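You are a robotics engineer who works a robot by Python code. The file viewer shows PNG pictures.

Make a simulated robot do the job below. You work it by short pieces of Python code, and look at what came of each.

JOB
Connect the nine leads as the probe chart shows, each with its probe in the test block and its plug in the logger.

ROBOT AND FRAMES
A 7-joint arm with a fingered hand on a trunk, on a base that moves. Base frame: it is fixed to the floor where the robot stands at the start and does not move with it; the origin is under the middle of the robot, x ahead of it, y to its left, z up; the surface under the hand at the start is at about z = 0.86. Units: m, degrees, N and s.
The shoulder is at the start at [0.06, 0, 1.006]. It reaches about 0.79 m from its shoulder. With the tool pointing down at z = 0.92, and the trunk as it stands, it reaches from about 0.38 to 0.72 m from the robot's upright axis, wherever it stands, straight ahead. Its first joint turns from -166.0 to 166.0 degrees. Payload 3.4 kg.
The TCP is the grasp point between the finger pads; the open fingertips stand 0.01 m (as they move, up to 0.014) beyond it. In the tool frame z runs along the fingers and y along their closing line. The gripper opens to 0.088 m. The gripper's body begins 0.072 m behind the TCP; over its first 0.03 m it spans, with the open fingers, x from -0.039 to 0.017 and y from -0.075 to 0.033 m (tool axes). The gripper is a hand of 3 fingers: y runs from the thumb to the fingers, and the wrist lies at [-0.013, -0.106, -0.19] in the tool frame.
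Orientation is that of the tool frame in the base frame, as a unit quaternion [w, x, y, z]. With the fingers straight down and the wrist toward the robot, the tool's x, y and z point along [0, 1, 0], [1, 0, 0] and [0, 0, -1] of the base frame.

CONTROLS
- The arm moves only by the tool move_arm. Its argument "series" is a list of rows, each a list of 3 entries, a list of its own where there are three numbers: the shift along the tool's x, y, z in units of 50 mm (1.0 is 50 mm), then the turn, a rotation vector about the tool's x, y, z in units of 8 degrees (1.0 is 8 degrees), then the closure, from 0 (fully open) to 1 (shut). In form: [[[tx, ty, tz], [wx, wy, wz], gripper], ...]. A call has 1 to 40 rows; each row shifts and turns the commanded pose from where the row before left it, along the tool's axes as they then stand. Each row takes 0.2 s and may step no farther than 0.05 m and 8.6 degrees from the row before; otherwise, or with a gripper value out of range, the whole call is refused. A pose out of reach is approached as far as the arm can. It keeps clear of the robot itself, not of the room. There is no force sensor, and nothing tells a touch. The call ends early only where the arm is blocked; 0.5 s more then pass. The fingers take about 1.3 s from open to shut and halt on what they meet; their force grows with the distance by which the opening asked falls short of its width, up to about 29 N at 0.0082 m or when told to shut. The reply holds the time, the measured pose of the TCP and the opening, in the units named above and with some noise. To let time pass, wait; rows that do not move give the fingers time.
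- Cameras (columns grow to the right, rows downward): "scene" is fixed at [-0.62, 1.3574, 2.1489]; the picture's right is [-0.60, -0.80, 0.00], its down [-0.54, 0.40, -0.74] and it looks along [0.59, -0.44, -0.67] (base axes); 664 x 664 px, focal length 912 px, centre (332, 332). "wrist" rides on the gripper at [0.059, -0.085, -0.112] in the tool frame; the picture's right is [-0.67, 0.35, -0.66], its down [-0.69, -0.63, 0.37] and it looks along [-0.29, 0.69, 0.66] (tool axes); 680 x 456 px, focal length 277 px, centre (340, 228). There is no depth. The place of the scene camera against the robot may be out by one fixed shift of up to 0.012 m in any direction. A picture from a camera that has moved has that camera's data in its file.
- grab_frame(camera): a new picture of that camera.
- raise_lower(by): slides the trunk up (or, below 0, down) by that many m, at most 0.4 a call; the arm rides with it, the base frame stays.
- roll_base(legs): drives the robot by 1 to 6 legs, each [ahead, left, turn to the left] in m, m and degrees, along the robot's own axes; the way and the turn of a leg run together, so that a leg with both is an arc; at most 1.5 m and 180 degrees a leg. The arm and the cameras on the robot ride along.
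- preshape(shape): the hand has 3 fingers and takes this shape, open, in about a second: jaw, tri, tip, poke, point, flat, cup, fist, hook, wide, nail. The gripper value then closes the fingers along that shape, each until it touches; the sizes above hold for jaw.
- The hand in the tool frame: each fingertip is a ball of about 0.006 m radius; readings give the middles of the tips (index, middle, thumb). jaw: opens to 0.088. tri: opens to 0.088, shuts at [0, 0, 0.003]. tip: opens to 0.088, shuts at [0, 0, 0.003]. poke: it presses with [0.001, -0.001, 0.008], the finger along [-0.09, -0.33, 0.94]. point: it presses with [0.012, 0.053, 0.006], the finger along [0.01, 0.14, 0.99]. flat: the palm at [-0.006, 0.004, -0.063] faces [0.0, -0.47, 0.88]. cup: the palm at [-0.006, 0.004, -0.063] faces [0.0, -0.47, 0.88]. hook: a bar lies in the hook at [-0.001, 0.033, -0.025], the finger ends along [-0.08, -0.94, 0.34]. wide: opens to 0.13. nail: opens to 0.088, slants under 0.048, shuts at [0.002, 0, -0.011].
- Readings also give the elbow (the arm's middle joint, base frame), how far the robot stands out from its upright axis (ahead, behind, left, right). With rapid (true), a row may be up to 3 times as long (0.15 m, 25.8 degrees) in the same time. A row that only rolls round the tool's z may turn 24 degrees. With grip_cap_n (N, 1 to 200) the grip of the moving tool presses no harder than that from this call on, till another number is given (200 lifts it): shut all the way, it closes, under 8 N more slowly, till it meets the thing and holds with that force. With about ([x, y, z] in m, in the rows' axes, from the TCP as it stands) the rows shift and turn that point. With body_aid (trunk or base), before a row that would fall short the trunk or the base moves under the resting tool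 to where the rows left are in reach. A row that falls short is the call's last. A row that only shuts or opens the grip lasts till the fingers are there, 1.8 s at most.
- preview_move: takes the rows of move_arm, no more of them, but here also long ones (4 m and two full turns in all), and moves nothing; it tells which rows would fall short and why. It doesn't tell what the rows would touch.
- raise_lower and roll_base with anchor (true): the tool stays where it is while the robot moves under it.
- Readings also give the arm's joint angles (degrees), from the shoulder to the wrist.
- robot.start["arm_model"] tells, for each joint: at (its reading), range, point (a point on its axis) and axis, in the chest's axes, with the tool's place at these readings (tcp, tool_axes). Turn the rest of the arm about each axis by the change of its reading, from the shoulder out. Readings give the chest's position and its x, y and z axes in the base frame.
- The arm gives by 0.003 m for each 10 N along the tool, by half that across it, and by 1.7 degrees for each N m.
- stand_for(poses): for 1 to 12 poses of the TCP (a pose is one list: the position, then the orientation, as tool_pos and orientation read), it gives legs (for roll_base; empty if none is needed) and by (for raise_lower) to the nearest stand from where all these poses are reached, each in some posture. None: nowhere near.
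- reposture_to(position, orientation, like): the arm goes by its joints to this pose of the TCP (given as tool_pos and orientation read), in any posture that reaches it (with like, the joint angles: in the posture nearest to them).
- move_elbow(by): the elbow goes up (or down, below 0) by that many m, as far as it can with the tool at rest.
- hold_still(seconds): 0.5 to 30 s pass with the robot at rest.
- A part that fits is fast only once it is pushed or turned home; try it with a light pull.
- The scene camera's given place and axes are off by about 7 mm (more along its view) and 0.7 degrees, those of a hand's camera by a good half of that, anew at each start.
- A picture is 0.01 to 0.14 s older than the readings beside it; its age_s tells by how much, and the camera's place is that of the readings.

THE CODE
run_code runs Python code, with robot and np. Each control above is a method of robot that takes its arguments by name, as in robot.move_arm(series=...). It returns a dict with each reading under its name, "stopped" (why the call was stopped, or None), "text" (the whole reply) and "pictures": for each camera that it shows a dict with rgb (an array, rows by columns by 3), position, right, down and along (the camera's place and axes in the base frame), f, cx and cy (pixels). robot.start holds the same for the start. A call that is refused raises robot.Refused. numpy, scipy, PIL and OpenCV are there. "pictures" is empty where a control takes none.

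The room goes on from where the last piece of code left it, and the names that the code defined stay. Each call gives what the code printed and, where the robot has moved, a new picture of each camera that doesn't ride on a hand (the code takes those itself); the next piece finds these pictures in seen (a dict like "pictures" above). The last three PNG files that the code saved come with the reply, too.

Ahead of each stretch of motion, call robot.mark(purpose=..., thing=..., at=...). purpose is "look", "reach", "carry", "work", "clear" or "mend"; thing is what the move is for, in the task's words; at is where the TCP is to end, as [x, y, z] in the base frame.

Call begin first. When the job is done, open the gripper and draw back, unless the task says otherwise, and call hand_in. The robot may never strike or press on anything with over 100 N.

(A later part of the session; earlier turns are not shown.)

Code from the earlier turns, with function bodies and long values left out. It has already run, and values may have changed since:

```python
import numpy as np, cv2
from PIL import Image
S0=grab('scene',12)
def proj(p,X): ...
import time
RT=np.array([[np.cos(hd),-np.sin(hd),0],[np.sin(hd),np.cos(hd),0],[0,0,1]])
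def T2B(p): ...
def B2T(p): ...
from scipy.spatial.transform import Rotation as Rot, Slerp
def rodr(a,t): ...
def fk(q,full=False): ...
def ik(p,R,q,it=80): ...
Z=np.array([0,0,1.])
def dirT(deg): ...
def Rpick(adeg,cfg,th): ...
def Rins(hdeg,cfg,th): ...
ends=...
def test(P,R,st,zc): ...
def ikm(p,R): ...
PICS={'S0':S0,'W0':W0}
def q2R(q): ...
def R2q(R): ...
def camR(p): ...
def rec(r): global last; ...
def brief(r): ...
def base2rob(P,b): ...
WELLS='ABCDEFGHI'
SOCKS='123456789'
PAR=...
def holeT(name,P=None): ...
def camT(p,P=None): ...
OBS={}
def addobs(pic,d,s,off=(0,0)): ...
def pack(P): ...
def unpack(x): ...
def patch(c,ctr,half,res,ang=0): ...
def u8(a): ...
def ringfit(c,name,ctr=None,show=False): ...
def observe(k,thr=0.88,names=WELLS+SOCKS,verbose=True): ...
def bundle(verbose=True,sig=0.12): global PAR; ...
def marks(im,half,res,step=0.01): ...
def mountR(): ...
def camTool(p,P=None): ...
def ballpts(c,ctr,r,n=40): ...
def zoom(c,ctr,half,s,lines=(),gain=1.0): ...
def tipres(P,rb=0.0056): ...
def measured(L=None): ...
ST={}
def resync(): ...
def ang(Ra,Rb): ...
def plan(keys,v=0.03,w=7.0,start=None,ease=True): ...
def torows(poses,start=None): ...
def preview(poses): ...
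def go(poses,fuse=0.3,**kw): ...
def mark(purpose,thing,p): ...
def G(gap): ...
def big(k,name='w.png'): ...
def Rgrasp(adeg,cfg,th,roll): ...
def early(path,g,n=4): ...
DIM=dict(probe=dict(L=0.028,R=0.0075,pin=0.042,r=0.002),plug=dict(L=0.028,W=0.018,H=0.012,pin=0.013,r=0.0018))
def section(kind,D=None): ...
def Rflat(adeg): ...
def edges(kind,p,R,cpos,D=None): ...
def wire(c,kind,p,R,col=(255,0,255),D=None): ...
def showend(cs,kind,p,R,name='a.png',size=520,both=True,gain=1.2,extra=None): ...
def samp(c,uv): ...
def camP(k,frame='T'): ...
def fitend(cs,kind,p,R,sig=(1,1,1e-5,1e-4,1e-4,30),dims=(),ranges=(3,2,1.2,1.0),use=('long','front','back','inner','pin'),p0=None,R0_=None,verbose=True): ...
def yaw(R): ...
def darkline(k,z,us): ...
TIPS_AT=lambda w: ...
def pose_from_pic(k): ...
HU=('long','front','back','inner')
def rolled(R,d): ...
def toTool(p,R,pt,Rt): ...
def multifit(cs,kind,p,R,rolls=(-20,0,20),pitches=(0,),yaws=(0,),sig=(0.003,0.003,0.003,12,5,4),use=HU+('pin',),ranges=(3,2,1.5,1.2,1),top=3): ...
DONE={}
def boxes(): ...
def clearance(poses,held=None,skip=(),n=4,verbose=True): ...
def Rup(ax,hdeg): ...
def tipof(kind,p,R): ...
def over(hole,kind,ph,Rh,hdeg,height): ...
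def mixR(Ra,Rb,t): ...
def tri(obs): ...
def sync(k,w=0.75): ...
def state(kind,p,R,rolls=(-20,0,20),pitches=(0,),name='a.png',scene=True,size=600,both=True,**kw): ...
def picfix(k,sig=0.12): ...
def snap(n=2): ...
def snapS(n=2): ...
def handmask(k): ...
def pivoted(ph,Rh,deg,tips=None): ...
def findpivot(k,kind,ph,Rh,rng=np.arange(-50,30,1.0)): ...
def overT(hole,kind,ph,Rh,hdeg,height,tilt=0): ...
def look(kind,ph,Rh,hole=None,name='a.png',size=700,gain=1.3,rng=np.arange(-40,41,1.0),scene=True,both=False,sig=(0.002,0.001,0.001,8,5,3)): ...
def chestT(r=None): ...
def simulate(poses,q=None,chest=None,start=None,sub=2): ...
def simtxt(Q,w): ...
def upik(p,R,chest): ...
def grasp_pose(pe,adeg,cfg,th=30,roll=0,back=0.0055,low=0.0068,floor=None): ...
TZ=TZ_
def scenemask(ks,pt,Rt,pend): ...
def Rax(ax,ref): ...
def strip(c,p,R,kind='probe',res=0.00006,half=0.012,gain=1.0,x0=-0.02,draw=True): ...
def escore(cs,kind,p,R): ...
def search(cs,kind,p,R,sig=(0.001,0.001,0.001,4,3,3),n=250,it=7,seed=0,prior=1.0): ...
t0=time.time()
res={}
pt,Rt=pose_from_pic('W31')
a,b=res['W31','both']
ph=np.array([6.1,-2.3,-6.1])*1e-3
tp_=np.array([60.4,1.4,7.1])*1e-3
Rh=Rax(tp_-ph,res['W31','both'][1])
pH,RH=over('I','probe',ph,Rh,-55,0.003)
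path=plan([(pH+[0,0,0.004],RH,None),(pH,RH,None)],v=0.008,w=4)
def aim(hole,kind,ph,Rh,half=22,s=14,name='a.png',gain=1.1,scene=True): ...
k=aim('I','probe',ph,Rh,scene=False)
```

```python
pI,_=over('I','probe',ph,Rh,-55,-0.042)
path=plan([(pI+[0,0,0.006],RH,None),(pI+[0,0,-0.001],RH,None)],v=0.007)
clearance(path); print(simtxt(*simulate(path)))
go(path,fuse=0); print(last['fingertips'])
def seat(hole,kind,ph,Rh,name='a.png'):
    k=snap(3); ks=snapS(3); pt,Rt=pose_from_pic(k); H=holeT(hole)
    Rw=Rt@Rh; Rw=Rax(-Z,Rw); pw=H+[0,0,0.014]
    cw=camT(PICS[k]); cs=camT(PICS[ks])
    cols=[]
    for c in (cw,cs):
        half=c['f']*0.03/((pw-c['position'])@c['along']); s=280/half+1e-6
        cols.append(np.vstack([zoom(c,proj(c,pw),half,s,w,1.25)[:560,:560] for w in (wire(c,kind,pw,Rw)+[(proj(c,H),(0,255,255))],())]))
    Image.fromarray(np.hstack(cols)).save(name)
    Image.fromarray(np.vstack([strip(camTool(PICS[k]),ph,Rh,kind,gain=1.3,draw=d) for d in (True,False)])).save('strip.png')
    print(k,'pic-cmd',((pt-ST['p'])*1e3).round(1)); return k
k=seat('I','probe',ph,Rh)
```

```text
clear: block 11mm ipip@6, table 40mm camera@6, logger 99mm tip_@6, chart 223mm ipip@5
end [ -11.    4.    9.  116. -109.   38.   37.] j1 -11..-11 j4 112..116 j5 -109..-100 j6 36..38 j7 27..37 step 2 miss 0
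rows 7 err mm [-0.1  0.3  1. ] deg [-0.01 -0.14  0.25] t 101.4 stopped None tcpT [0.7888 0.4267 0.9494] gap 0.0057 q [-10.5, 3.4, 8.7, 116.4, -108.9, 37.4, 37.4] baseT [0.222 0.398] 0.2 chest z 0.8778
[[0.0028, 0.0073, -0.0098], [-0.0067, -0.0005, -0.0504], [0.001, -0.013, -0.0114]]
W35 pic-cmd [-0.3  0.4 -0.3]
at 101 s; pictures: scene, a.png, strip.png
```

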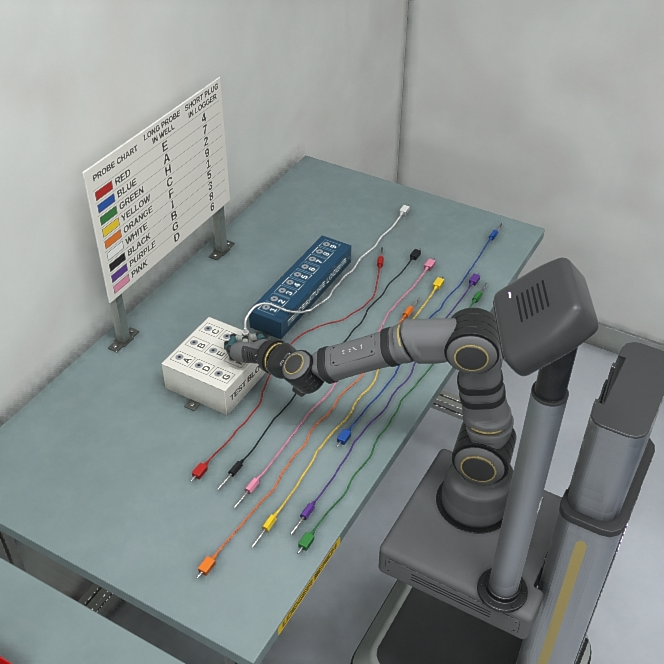

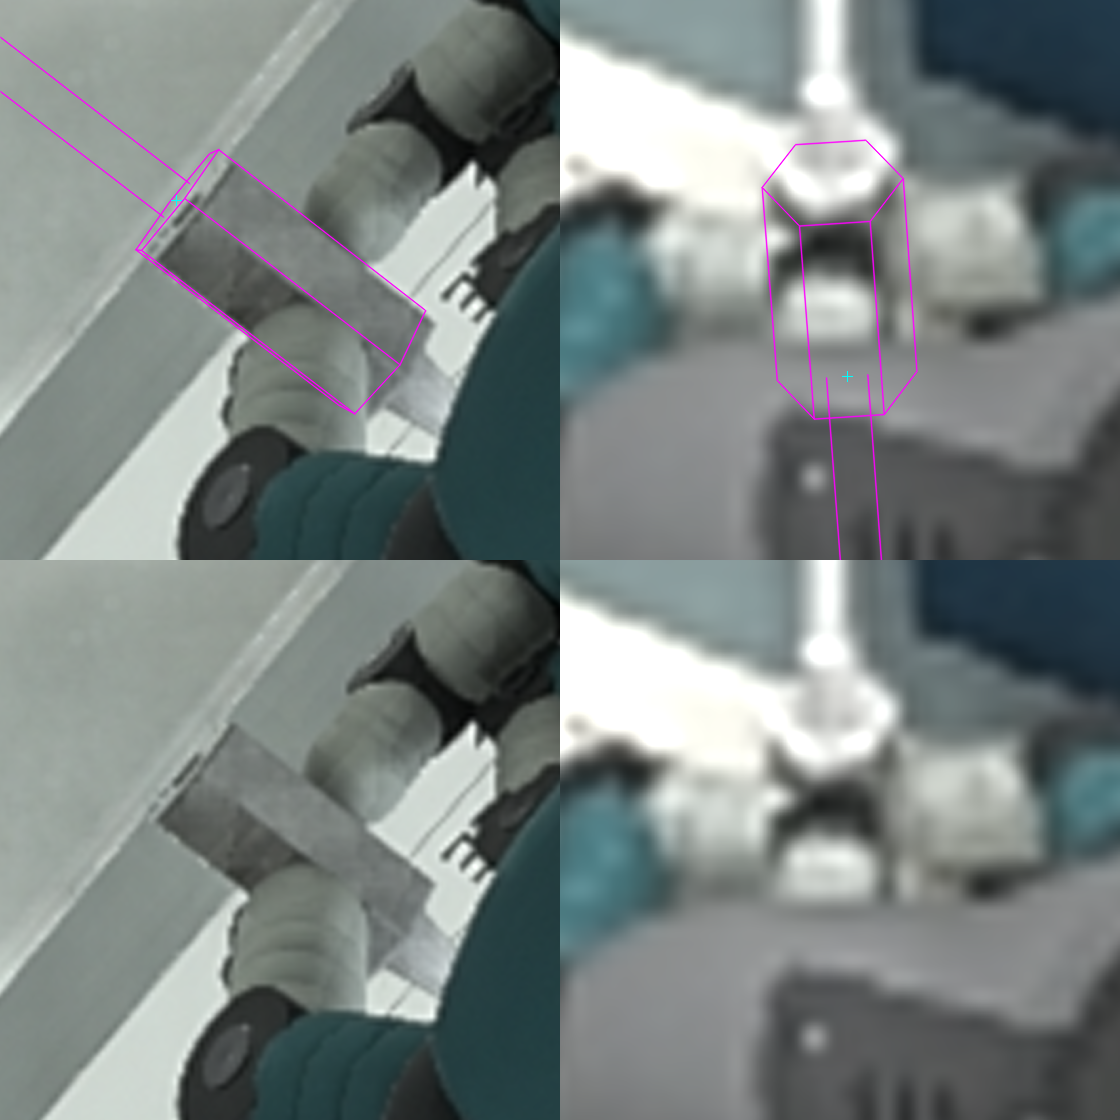

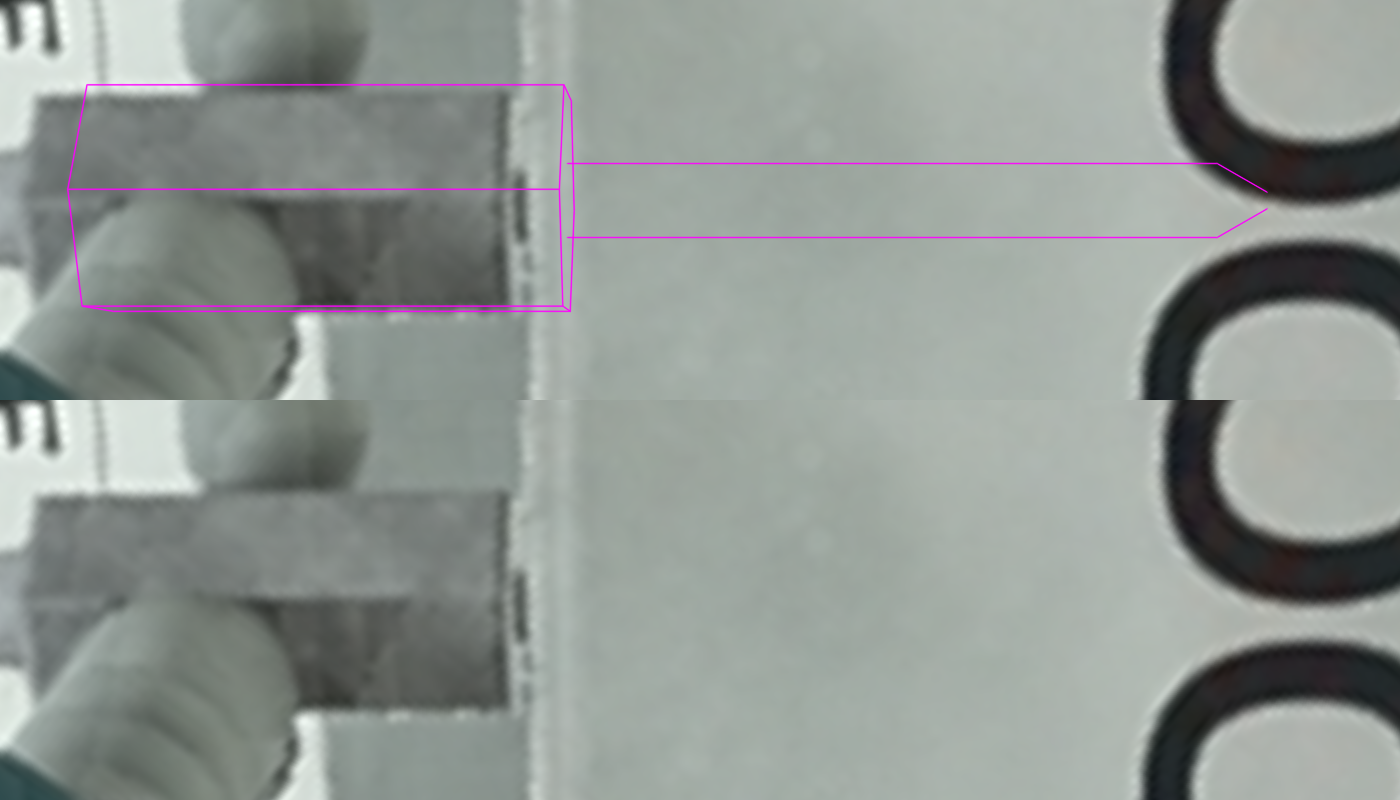

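```python
kA=k
go(plan([(pI+[0,0,-0.004],RH,None)],v=0.002),fuse=0); print(last['fingertips'])
k=snap(3)
def gapview(ks_,hole,name='a.png',res=0.00005,gain=1.3):
    """the seated end seen square from each picture, the top's plane drawn in"""
    H=holeT(hole); ims=[]
    for kk in ks_:
        c=camT(PICS[kk]); v=H-c['position']; side=np.cross(v,Z); side/=np.linalg.norm(side)
        xs=np.arange(-0.012,0.012,res); zs=np.arange(0.036,-0.006,-res)
        im=u8(gain*samp(c,proj(c,H+xs[None,:,None]*side+zs[:,None,None]*Z))).copy()
        for z in (0,0.028): r=int((0.036-z)/res); im[r,::6]=(255,0,255); im[r,1::6]=(255,0,255)
        ims.append(im)
    Image.fromarray(np.hstack(ims)).save(name)
gapview([kA,k],'I')
Image.fromarray(np.vstack([strip(camTool(PICS[a]),ph,Rh,'probe',gain=1.3)[:,:800] for a in (kA,k)])).save('strip.png')
print((pose_from_pic(k)[0]-ST['p'])*1e3)
```

```text
rows 3 err mm [ 0.8 -0.4  1.9] deg [-0.05 -0.16  0.23] t 102.4 stopped None tcpT [0.7893 0.4249 0.9468] gap 0.0057 q [-10.5, 3.6, 8.7, 116.6, -109.5, 37.6, 38.1] baseT [0.222 0.398] 0.2 chest z 0.8778
[[0.0028, 0.0073, -0.0098], [-0.0067, -0.0005, -0.0504], [0.001, -0.013, -0.0114]]
[1.00744141 0.53619595 1.21183084]
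at 102 s; pictures: scene, a.png, strip.png
```

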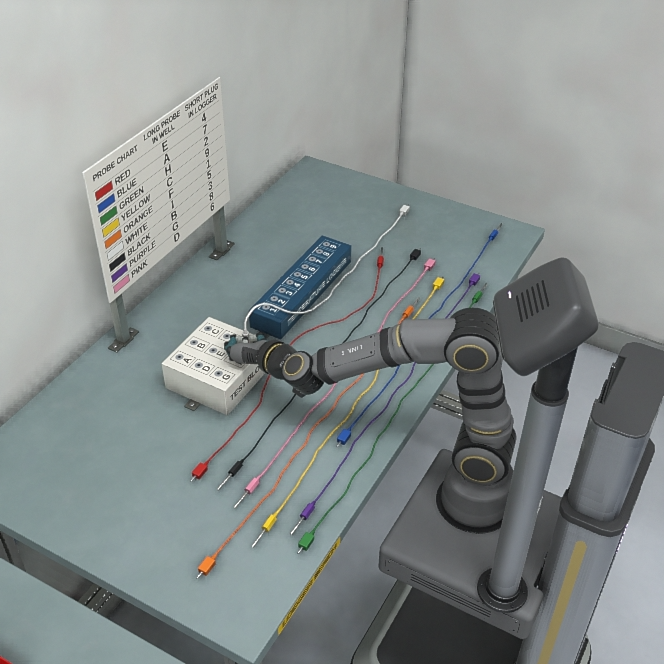

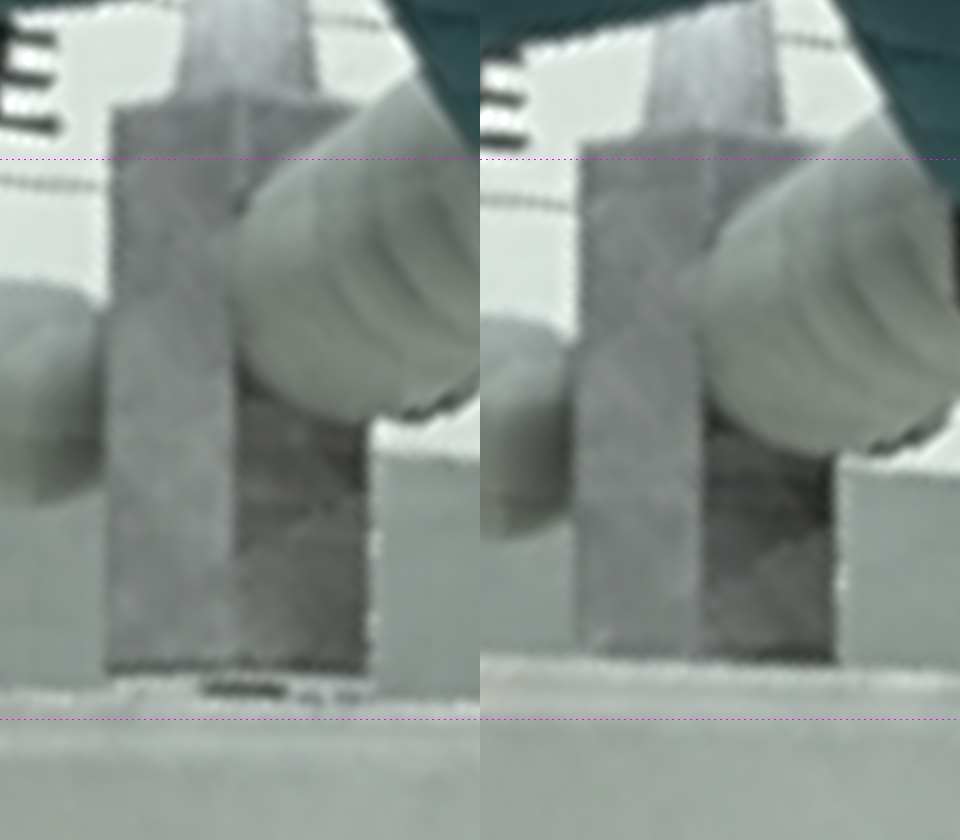

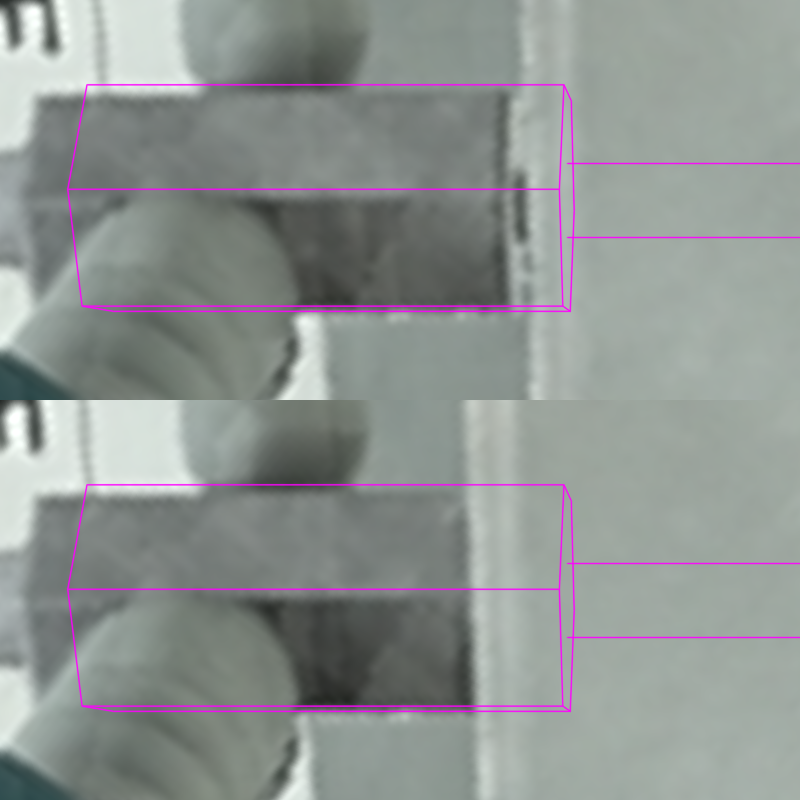

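```python
kA=k
go(plan([(pI+[0,0,-0.0065],RH,None)],v=0.002),fuse=0); print(last['fingertips'])
k=snap(3)
gapview([kA,k],'I')
Image.fromarray(np.vstack([strip(camTool(PICS[a]),ph,Rh,'probe',gain=1.3,x0=-0.025)[:,:800] for a in (kA,k)])).save('strip.png')
print((pose_from_pic(k)[0]-ST['p'])*1e3)
```

```text
rows 2 err mm [ 0.3 -0.5  3.9] deg [-0.12 -0.19  0.21] t 103.0 stopped None tcpT [0.789  0.4258 0.9459] gap 0.0057 q [-10.4, 3.8, 8.7, 116.7, -110.0, 37.6, 38.6] baseT [0.222 0.398] 0.2 chest z 0.8785
[[0.0028, 0.0073, -0.0098], [-0.0067, -0.0005, -0.0504], [0.001, -0.013, -0.0114]]
[ 0.32676994 -0.43383293  3.53222788]
at 103 s; pictures: scene, a.png, strip.png
```

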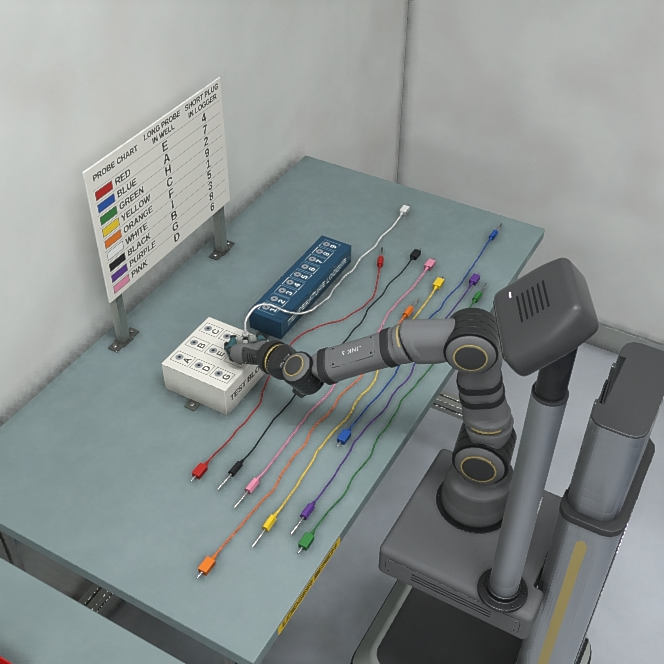

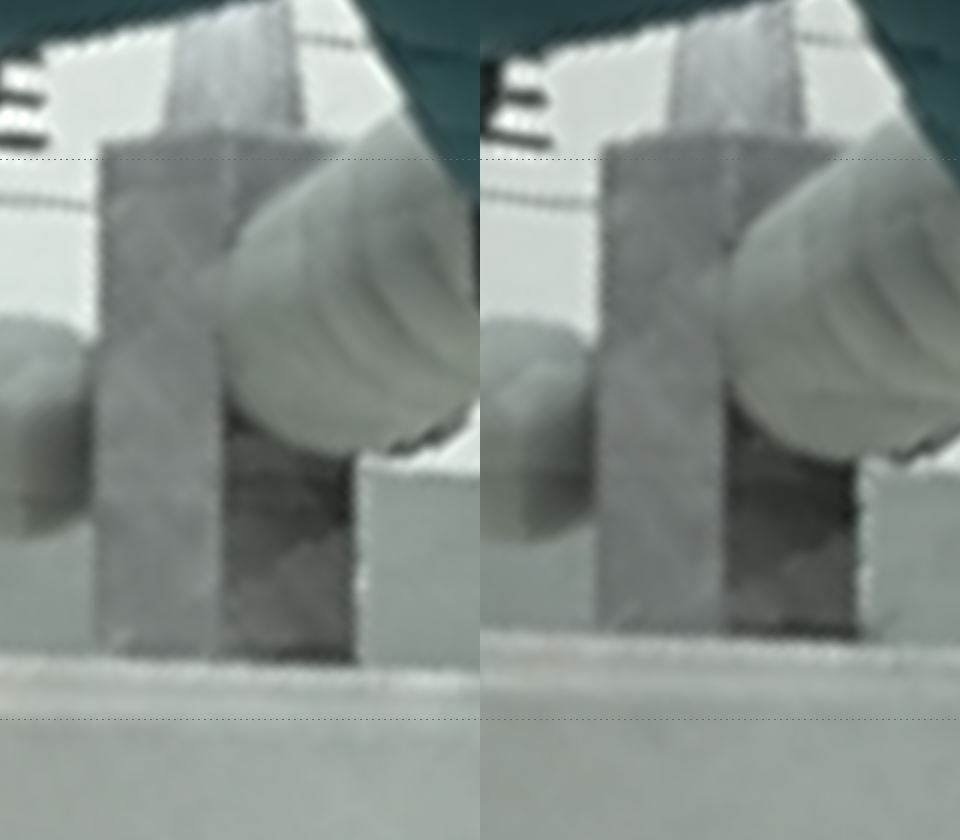

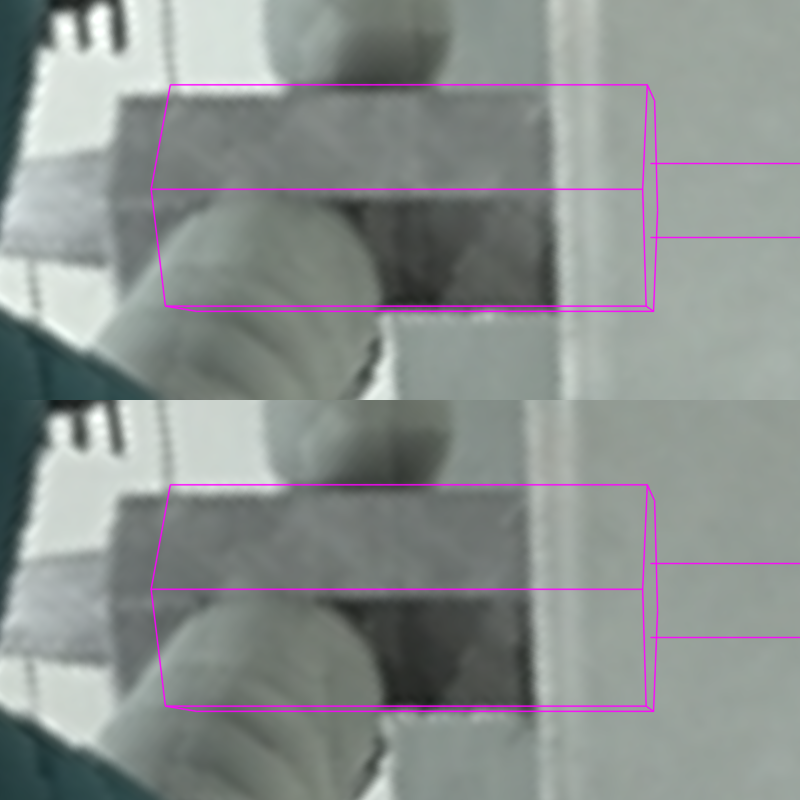

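```python
kA=k
go(plan([(pI+[0,0,0.003],RH,None)],v=0.004),fuse=0); print(last['fingertips'])
k=snap(3)
gapview(['W35',kA,k],'I')
Image.fromarray(np.vstack([strip(camTool(PICS[a]),ph,Rh,'probe',gain=1.3,x0=-0.025)[:,:900] for a in (kA,k)])).save('strip.png')
print((pose_from_pic(k)[0]-ST['p'])*1e3)
```

```text
rows 4 err mm [-0.4  0.2 -0.9] deg [-0.21  0.03  0.13] t 104.4 stopped None tcpT [0.7883 0.4266 0.9506] gap 0.0048 q [-10.4, 3.1, 8.7, 116.3, -108.5, 37.2, 36.8] baseT [0.222 0.398] 0.2 chest z 0.8779
[[0.0043, 0.0077, -0.0094], [-0.0067, -0.0005, -0.0504], [0.0043, -0.0127, -0.0109]]
[-0.45741548  0.04637429 -1.12354051]
at 104 s; pictures: scene, a.png, strip.png
```

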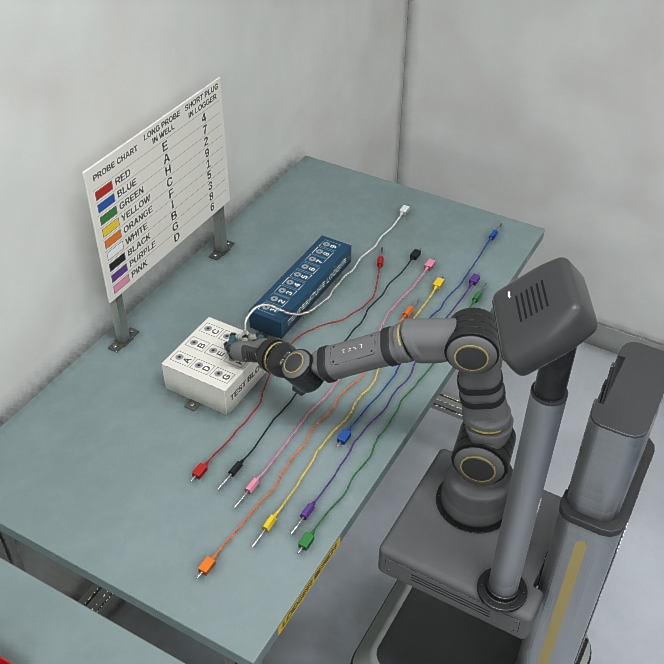

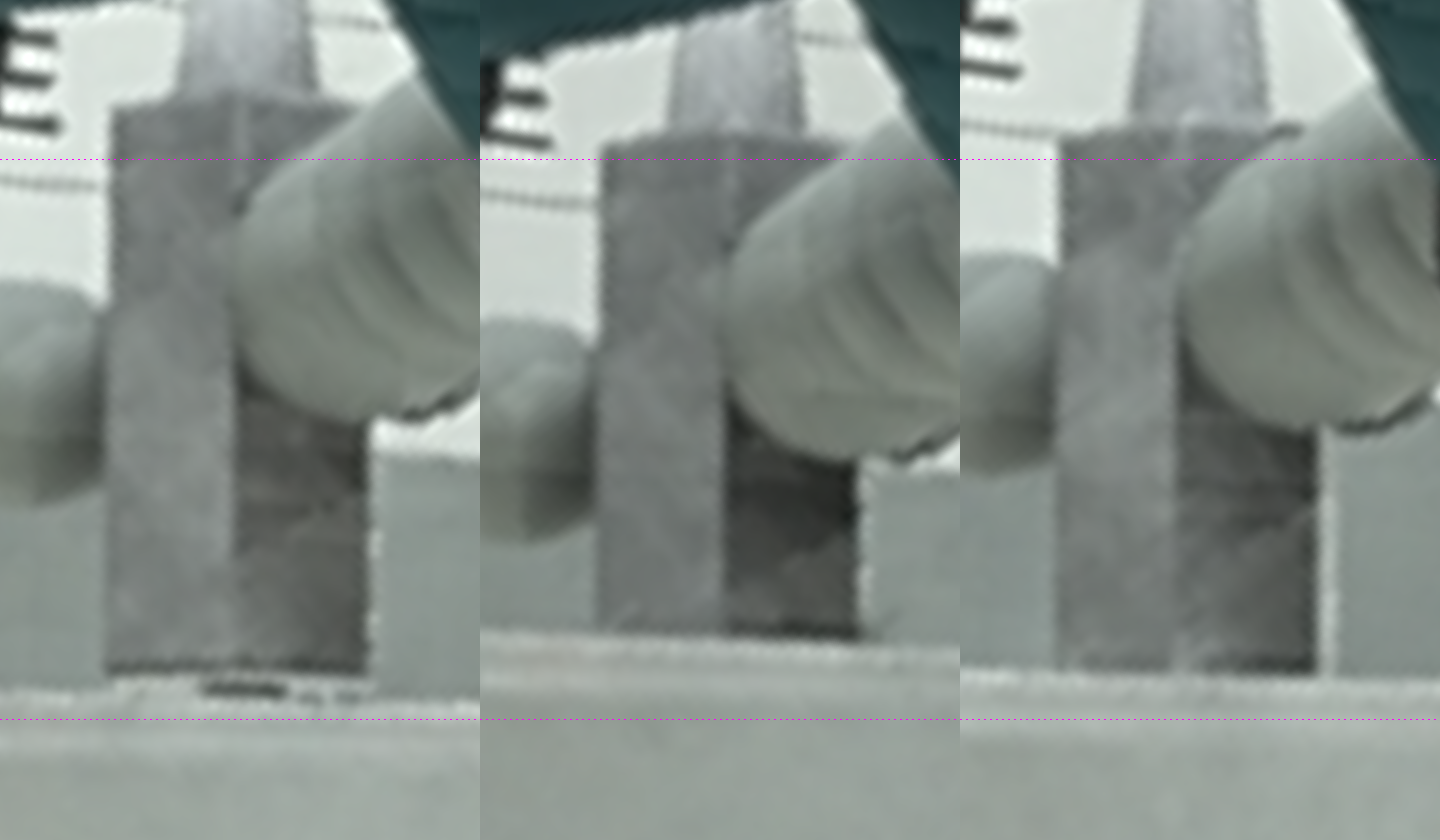

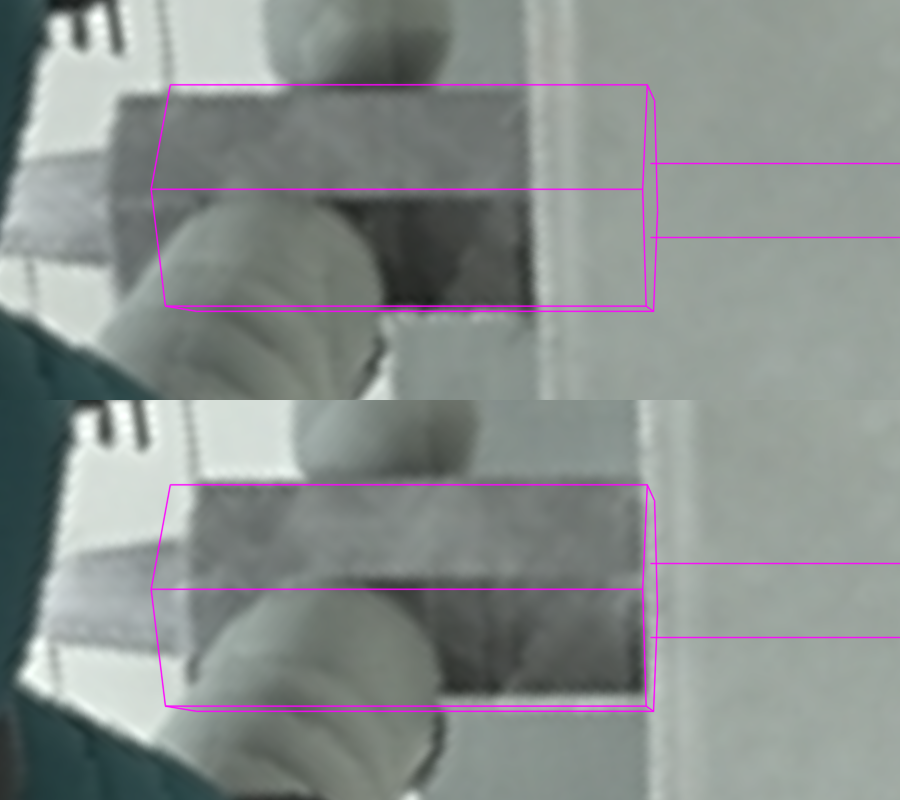

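```python
DONE['I']='white'
bundle(False)
DIM['plug'].update(W=0.0175,H=0.012,pin=0.014,r=0.00222)
E0={}
for nm,(n,u,a) in ends.items():
    if nm=='white probe': continue
    kind=nm.split()[1]; c=camP('S0'); best=None
    for du in (0.004,0.010,0.016):
        for dn in (0,0.004):
            p=np.array([n+dn,u+du,TZ()+0.0065]); p,R=fitend([c],kind,p,Rflat(a),use=HU,ranges=(3,2,1.5,1),sig=(1,1,1e-5,1e-4,1e-4,4),verbose=False); s=escore([c],kind,p,R)
            if best is None or s>best[0]: best=(s,p,R)
    E0[nm]=best[1:]; print(f'{nm:13s}',best[1].round(4),round(yaw(best[2]),1),round(best[0]))
ims=[]
for nm in ['yellow plug','purple plug','pink plug']:
    p,R=E0[nm]; p,R=fitend([camP('W0'),camP('S0')],'plug',p,R,use=HU,sig=(0.003,0.003,0.002,0.5,0.5,3),dims=('L','W','H'),ranges=(2.5,2,1.2,1)); print(p,TZ())
showend([camP('W0'),camP('S0'),camP('W1')],'plug',*E0['yellow plug'],size=500)
tiles=[]
for nm,(p,R) in E0.items():
    c=camT(S0); tiles.append(zoom(c,proj(c,p+R[:,0]*0.01),25,5,wire(c,nm.split()[1],p,R)))
tiles.append(tiles[0]*0); Image.fromarray(np.vstack([np.hstack(tiles[i:i+6]) for i in (0,6,12)])).save('b.png')
```

```text
black probe   [0.6564 0.6627 0.8659] 89.6 64
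pink probe    [0.6087 0.6815 0.8659] 89.1 77
yellow probe  [0.5388 0.7343 0.8659] 91.3 69
purple probe  [0.4949 0.6801 0.8659] 89.9 61
red plug      [0.7095 0.6997 0.8659] 95.3 31
orange plug   [0.5829 0.8508 0.8659] 92.6 36
blue plug     [0.5233 0.4983 0.8659] 93.6 46
green plug    [0.4654 0.7337 0.8659] 93.4 56
red probe     [ 0.7108 -0.0142  0.8659] -66.9 33
orange probe  [0.5764 0.114  0.8659] -89.7 52
blue probe    [ 0.5238 -0.2443  0.8659] -89.7 40
green probe   [ 0.4666 -0.0086  0.8659] -89.5 49
white plug    [ 0.7601 -0.2901  0.8659] -81.9 22
black plug    [ 0.6515 -0.0789  0.8659] -87.0 22
pink plug     [ 0.6071 -0.0612  0.8659] -87.1 41
yellow plug   [ 0.5607 -0.0083  0.8659] -86.4 45
purple plug   [ 0.4957 -0.0624  0.8659] -86.9 36
fit n 124 med 0.14 shift [0.01 0.13 0.88] turn [ 0.   -0.25 -1.51] {'L': np.float64(27.29), 'W': np.float64(16.08), 'H': np.float64(10.31)}
[ 0.56086582 -0.00833693  0.86676784] 0.8593849046845894
fit n 113 med 0.11 shift [-0.29  0.34  0.03] turn [-0.46 -0.24 -2.91] {'L': np.float64(26.01), 'W': np.float64(14.98), 'H': np.float64(12.76)}
[ 0.49598608 -0.0620958   0.86591547] 0.8593849046845894
fit n 102 med 0.09 shift [ 0.08 -0.14  0.12] turn [ 0.06  0.07 -2.66] {'L': np.float64(27.42), 'W': np.float64(16.08), 'H': np.float64(11.52)}
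[ 0.60698319 -0.0613132   0.86600696] 0.8593849046845894
at 104 s; pictures: a.png, b.png
```

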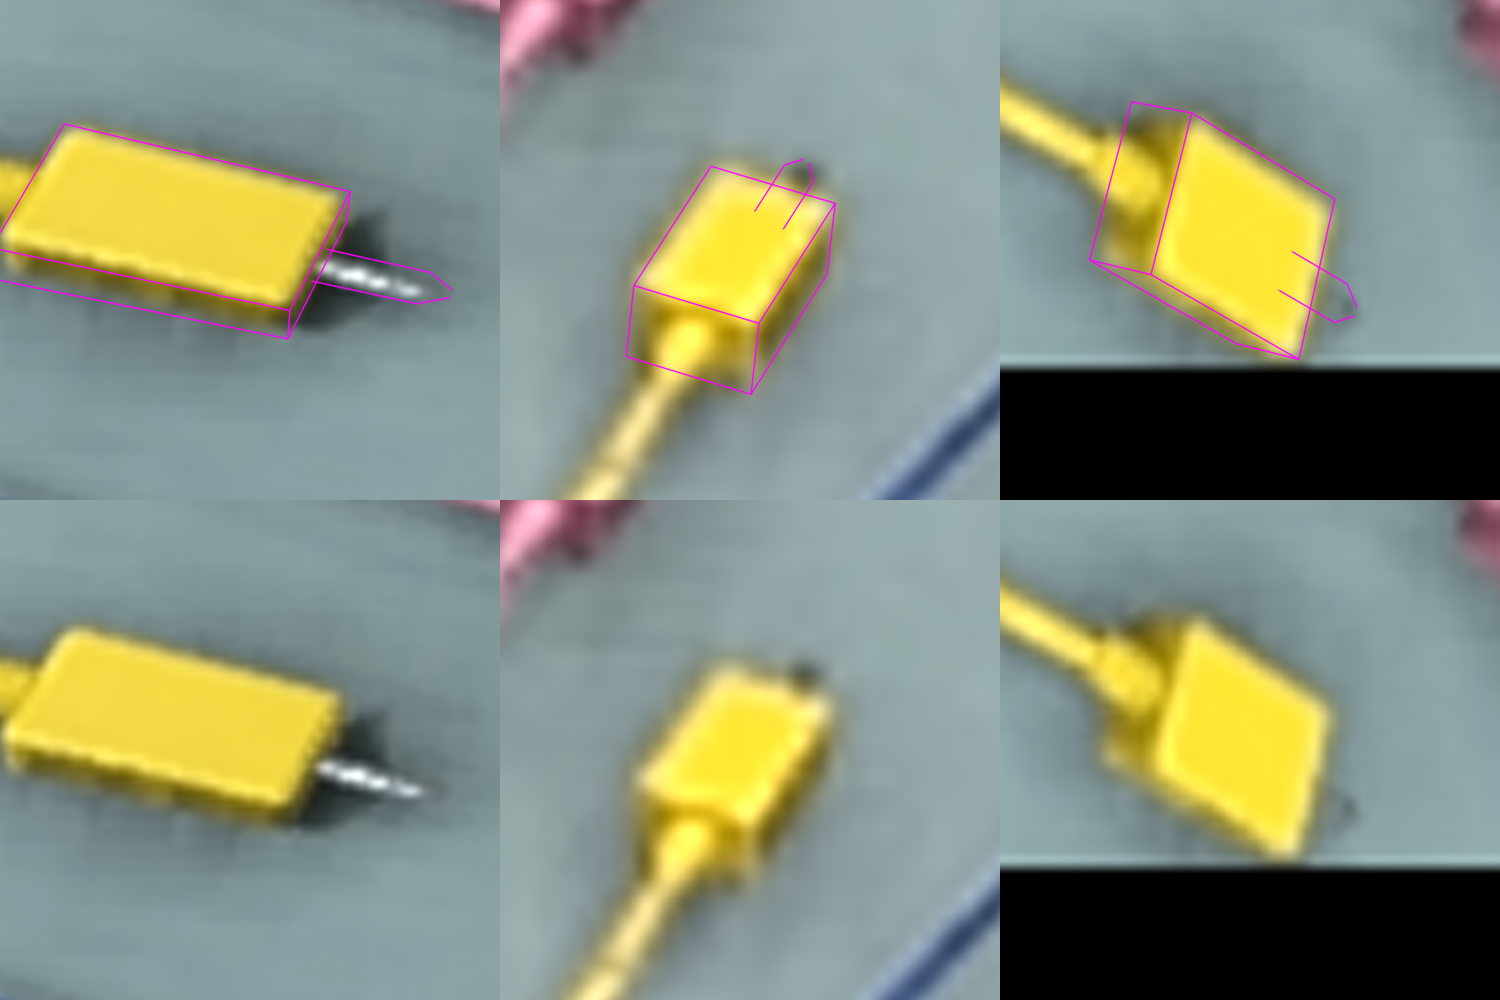

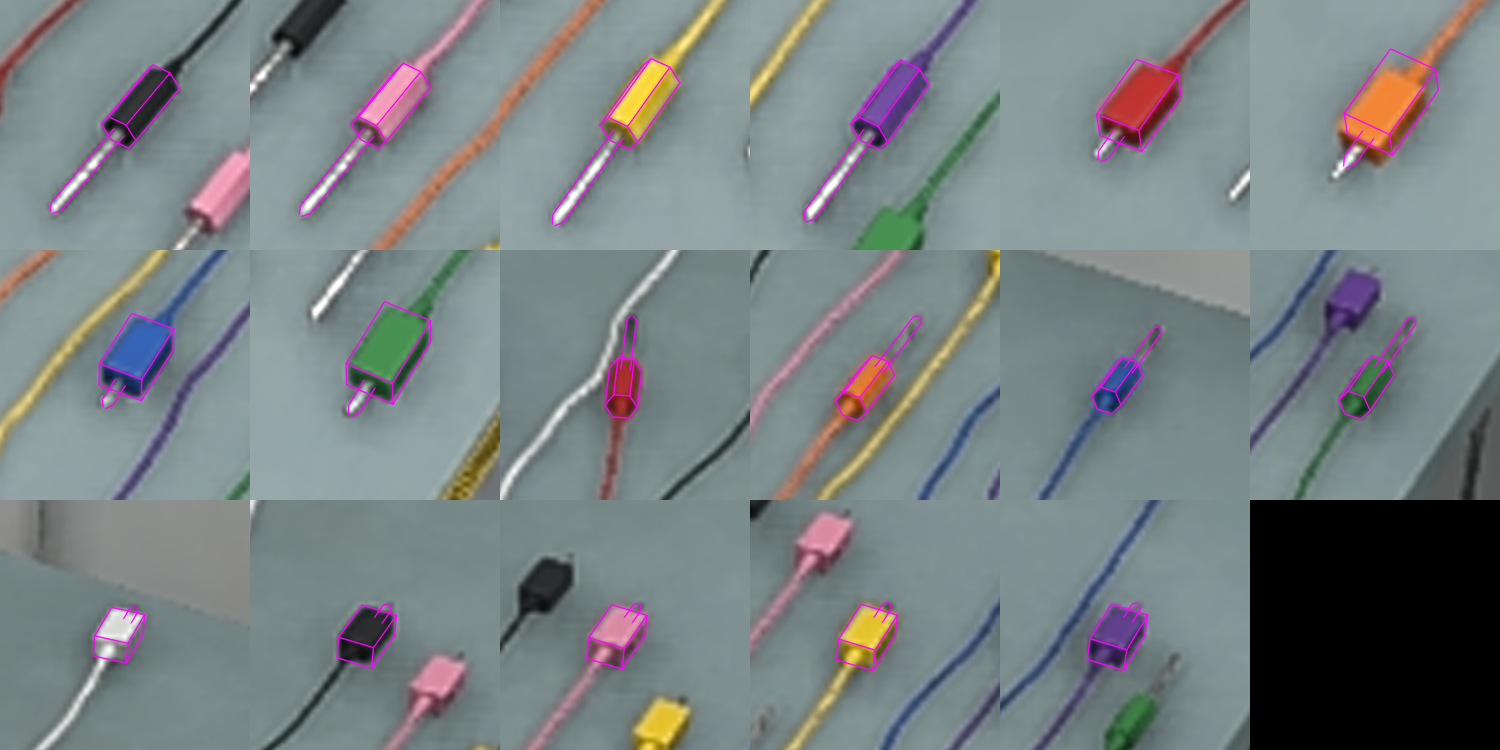

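```python
for key in [q for q in OBS if q[0] in ('W24','W25','W32','W33','W34')]: OBS.pop(key)
bundle()
def TZ(): return PAR['blk'][2]-0.0701
DIM['plug'].update(W=0.016,H=0.012,L=0.0275)
def nominal(cfg,th,kind='probe',back=0.0045):
    """the end's expected pose in the hand"""
    t=np.radians(th); s=1 if cfg=='D' else -1; a=np.array([s*np.cos(t),0,np.sin(t)]); up=np.array([s*np.sin(t),0,-np.cos(t)])
    return np.array([0.002,-0.001,-0.0103])+a*back-up*0.003,np.stack([a,np.cross(up,a),up],1)
def release(gap=0.024,back=0.035,up=0.02):
    h=ST['R'][:,2]*[1,1,0]; h/=np.linalg.norm(h); p,R=ST['p'],ST['R']
    return [(p,R,G(gap))],(p-h*back+Z*up,R,G(gap))
pe,Re=E0['orange probe']; adeg=yaw(Re)
pg,Rg=grasp_pose(pe,adeg,'U',th=13,back=0.005,low=0.008)
op,k1=release()
pre=pg+[0,0,0.035]
path=op+plan([k1,(np.array([0.68,0.40,1.0]),mixR(ST['R'],Rg,0.35),None),(np.array([0.59,0.18,0.955]),mixR(ST['R'],Rg,0.92),None),(pre,Rg,G(0.023))],v=0.035,w=7.5,start=op[0])
clearance(path); Q,w=simulate(path); print(simtxt(Q,w))
phn,Rhn=nominal('U',13)
for h in (95,105,115):
    pH,RH=over('F','probe',phn,Rhn,h,0.012); pI,_=over('F','probe',phn,Rhn,h,-0.044)
    p2=plan([(pg,Rg,1),(pg+[0,0,0.05],Rg,1),(np.array([0.70,0.25,1.02]),mixR(Rg,RH,0.6),1),(pH,RH,1),(pI,RH,1)],start=(pre,Rg,1))
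    print(h,simtxt(*simulate(p2,q=Q[-1],start=(pre,Rg)))); clearance([(pI,RH,1)])
```

```text
wr [0.0008, 0.0003, -0.0013] +- [0.0003, 0.0004, 0.0004]
wt [0.0022, -0.0054, -0.0034] +- [0.0002, 0.0003, 0.0006]
sr [0.0037, 0.001, -0.0101] +- [0.0019, 0.002, 0.0018]
st [-0.0067, 0.0024, -0.0149] +- [0.0038, 0.0038, 0.0037]
blk [0.8287, 0.479, 0.9297, 0.0015, 0.0461, 0.0481] +- [0.0006, 0.0003, 0.0005, 0.0006, 0.0001, 0.0001]
log [0.8231, 0.1685, 0.9096, 0.0026, 0.0321] +- [0.0006, 0.0005, 0.0005, 0.001, 0.0]
S0 17 rms 0.04 [0. 0. 0.] | W4 9 rms 0.07 [-1.  -0.2  0.7] | W5 8 rms 0.05 [ 0.2  0.  -0.3] | W6 16 rms 0.09 [ 0.6 -0.  -0. ] | W7 12 rms 0.07 [0.1 1.3 0.7] | W8 9 rms 0.08 [1.1 0.6 0.8] | W9 9 rms 0.07 [ 0.3 -0.8  0.7] | 
clear: in I -5mm itip@0, tail I 1mm itip@0, block 15mm ipip@0, table 35mm itip@16
end [-36. -31. -72. 112. -19.  41. -37.] j1 -36..-11 j4 112..122 j5 -108..-19 j6 38..47 j7 -37..36 step 12 miss 0
95 end [-119.  -65. -102.   76.   16.   46.   -4.] j1 -120..-36 j4 67..116 j5 -20..17 j6 37..78 j7 -38..3 step 9 miss 0
clear: in I 0mm tip_@0, block 1mm mpip@0, tail I 7mm tip_@0, logger 10mm flange@0
105 end [-128.  -70. -103.   60.   12.   62.   -3.] j1 -130..-36 j4 52..116 j5 -20..13 j6 36..86 j7 -38..4 step 10 miss 0
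clear: block 1mm mpip@0, in I 6mm tip_@0, logger 10mm flange@0, tail I 12mm tip_@0
115 end [-165.  -81. -105.   -8.    5.  101.    1.] j1 -165..-36 j4 -8..116 j5 -20..6 j6 36..101 j7 -38..6 step 14 miss 2
clear: block 1mm mpip@0, logger 10mm flange@0, in I 11mm tip_@0, tail I 18mm tip_@0
at 104 s; pictures: none, as the robot has not moved
```

```python
def fkT(qdeg,chest=None):
    cp,cR=chest or chestT(); p,R=fk(np.radians(qdeg)); return cp+cR@p,cR@R
def ikT(p,R,q,j3=None,chest=None):
    cp,cR=chest or chestT(); p=cR.T@(p-cp); R=cR.T@R; q=np.radians(q); j3=q[2] if j3 is None else np.radians(j3)
    for it in range(60):
        pc,Rc,ax,pt=fk(q,True); e=np.r_[p-pc,0.25*Rot.from_matrix(R@Rc.T).as_rotvec(),0.1*(j3-q[2])]
        J=np.vstack([np.cross(ax,pc-pt).T,0.25*ax.T,0.1*np.eye(7)[2]]); dq=J.T@np.linalg.solve(J@J.T+1e-5*np.eye(7),e); q=q+dq*min(1,0.3/max(1e-9,np.abs(dq).max()))
    return np.degrees(q),np.linalg.norm(e)
def elbowT(qdeg,chest=None):
    cp,cR=chest or chestT(); return cp+cR@fk(np.radians(qdeg),True)[3][3]
def jointpath(q1,q2,n=14): return [fkT(np.array(q1)+(np.array(q2)-q1)*t)+(ST['g'],) for t in np.linspace(0,1,n+1)[1:]]
def swing(p,R,like):
    r=rec(robot.reposture_to(position=T2B(p).tolist(),orientation=R2q(RT@R),like=[float(a) for a in like]))
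    ST['p'],ST['R']=np.array(p),R; pm,Rm=measured(); e=pm-ST['p']; print('swing err',(e*1e3).round(1),round(ang(Rm,R),2),end=' '); brief(r)
    if np.linalg.norm(e)>0.004: resync()
    else: ST['p']=ST['p']+0.4*e
op,k1=release(gap=0.024,back=0.05,up=0.035)
mark('clear','white lead probe',k1[0])
path=op+plan([(ST['p']-0.025*dirT(-55)+[0,0,0.008],ST['R'],G(0.024)),k1],v=0.02,start=op[0])
go(path); print(last['fingertips'])
pg,Rg=grasp_pose(pe,adeg,'U',th=14,back=0.005,low=0.008); pre=pg+[0,0,0.04]
qs,e=upik(pre,Rg,chestT()); print(qs.round(0))
phn,Rhn=nominal('U',14)
pH,RH=over('F','probe',phn,Rhn,103,0.012); pI,_=over('F','probe',phn,Rhn,103,-0.044)
p2=plan([(pg,Rg,1),(pg+[0,0,0.05],Rg,1),(np.array([0.70,0.25,1.02]),mixR(Rg,RH,0.6),1),(pH,RH,1),(pI,RH,1)],start=(pre,Rg,1))
for j3 in (-20,0,20,40):
    q,e=ikT(pre,Rg,qs,j3); Q,w=simulate(p2,q=q,start=(pre,Rg)); print(j3,q.round(0),simtxt(Q,w),elbowT(Q[-1]).round(2))
jp=jointpath(last['joint angles'],qs); clearance(jp); print(np.array([a[0] for a in jp]).round(3))
```

```text
rows 6 err mm [ 0.5 -0.6  0.2] deg [-0.13  0.02  0.17] t 107.1 stopped None tcpT [0.7603 0.4656 0.9874] gap 0.0248 q [-14.4, -1.6, 12.6, 114.4, -94.9, 42.5, 24.7] baseT [0.222 0.398] 0.2 chest z 0.8779
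[[0.001, 0.0191, -0.0097], [-0.007, -0.0033, -0.039], [0.0021, -0.0194, -0.0111]]
[ 53.  -6.   0. 112.  32.  44. -76.]
-20 [ 32.  -6. -20. 112.  29.  44. -73.] end [ 21.  45.   2.  63.  80.  81. -25.] j1 20..34 j4 56..117 j5 27..80 j6 38..97 j7 -80..-16 step 9 miss 0 [0.48 0.33 1.04]
0 [ 53.  -6.   0. 112.  32.  44. -76.] end [ 32.  46.  21.  63.  67.  74. -23.] j1 31..54 j4 56..117 j5 29..67 j6 39..93 j7 -82..-14 step 8 miss 0 [0.47 0.3  1.03]
20 [ 75.  -6.  20. 112.  35.  46. -78.] end [ 41.  51.  40.  63.  53.  68. -19.] j1 40..75 j4 56..117 j5 29..53 j6 39..89 j7 -83..-10 step 8 miss 0 [0.46 0.27 1.02]
40 [ 96.  -8.  40. 112.  39.  47. -81.] end [ 48.  57.  55.  63.  38.  63. -14.] j1 46..97 j4 56..117 j5 22..41 j6 40..86 j7 -85..-6 step 9 miss 0 [0.46 0.25 1.01]
clear: in I 2mm ipip@1, tail I 4mm ipip@1, table 11mm idip@9, block 13mm ipip@2
[[0.755 0.413 0.97 ]
 [0.743 0.367 0.953]
 [0.726 0.327 0.937]
 [0.708 0.293 0.922]
 [0.688 0.265 0.908]
 [0.668 0.242 0.896]
 [0.65  0.223 0.886]
 [0.634 0.207 0.878]
 [0.62  0.193 0.874]
 [0.609 0.18  0.872]
 [0.6   0.167 0.873]
 [0.592 0.152 0.878]
 [0.585 0.135 0.886]
 [0.577 0.115 0.897]]
at 107 s; pictures: scene
```

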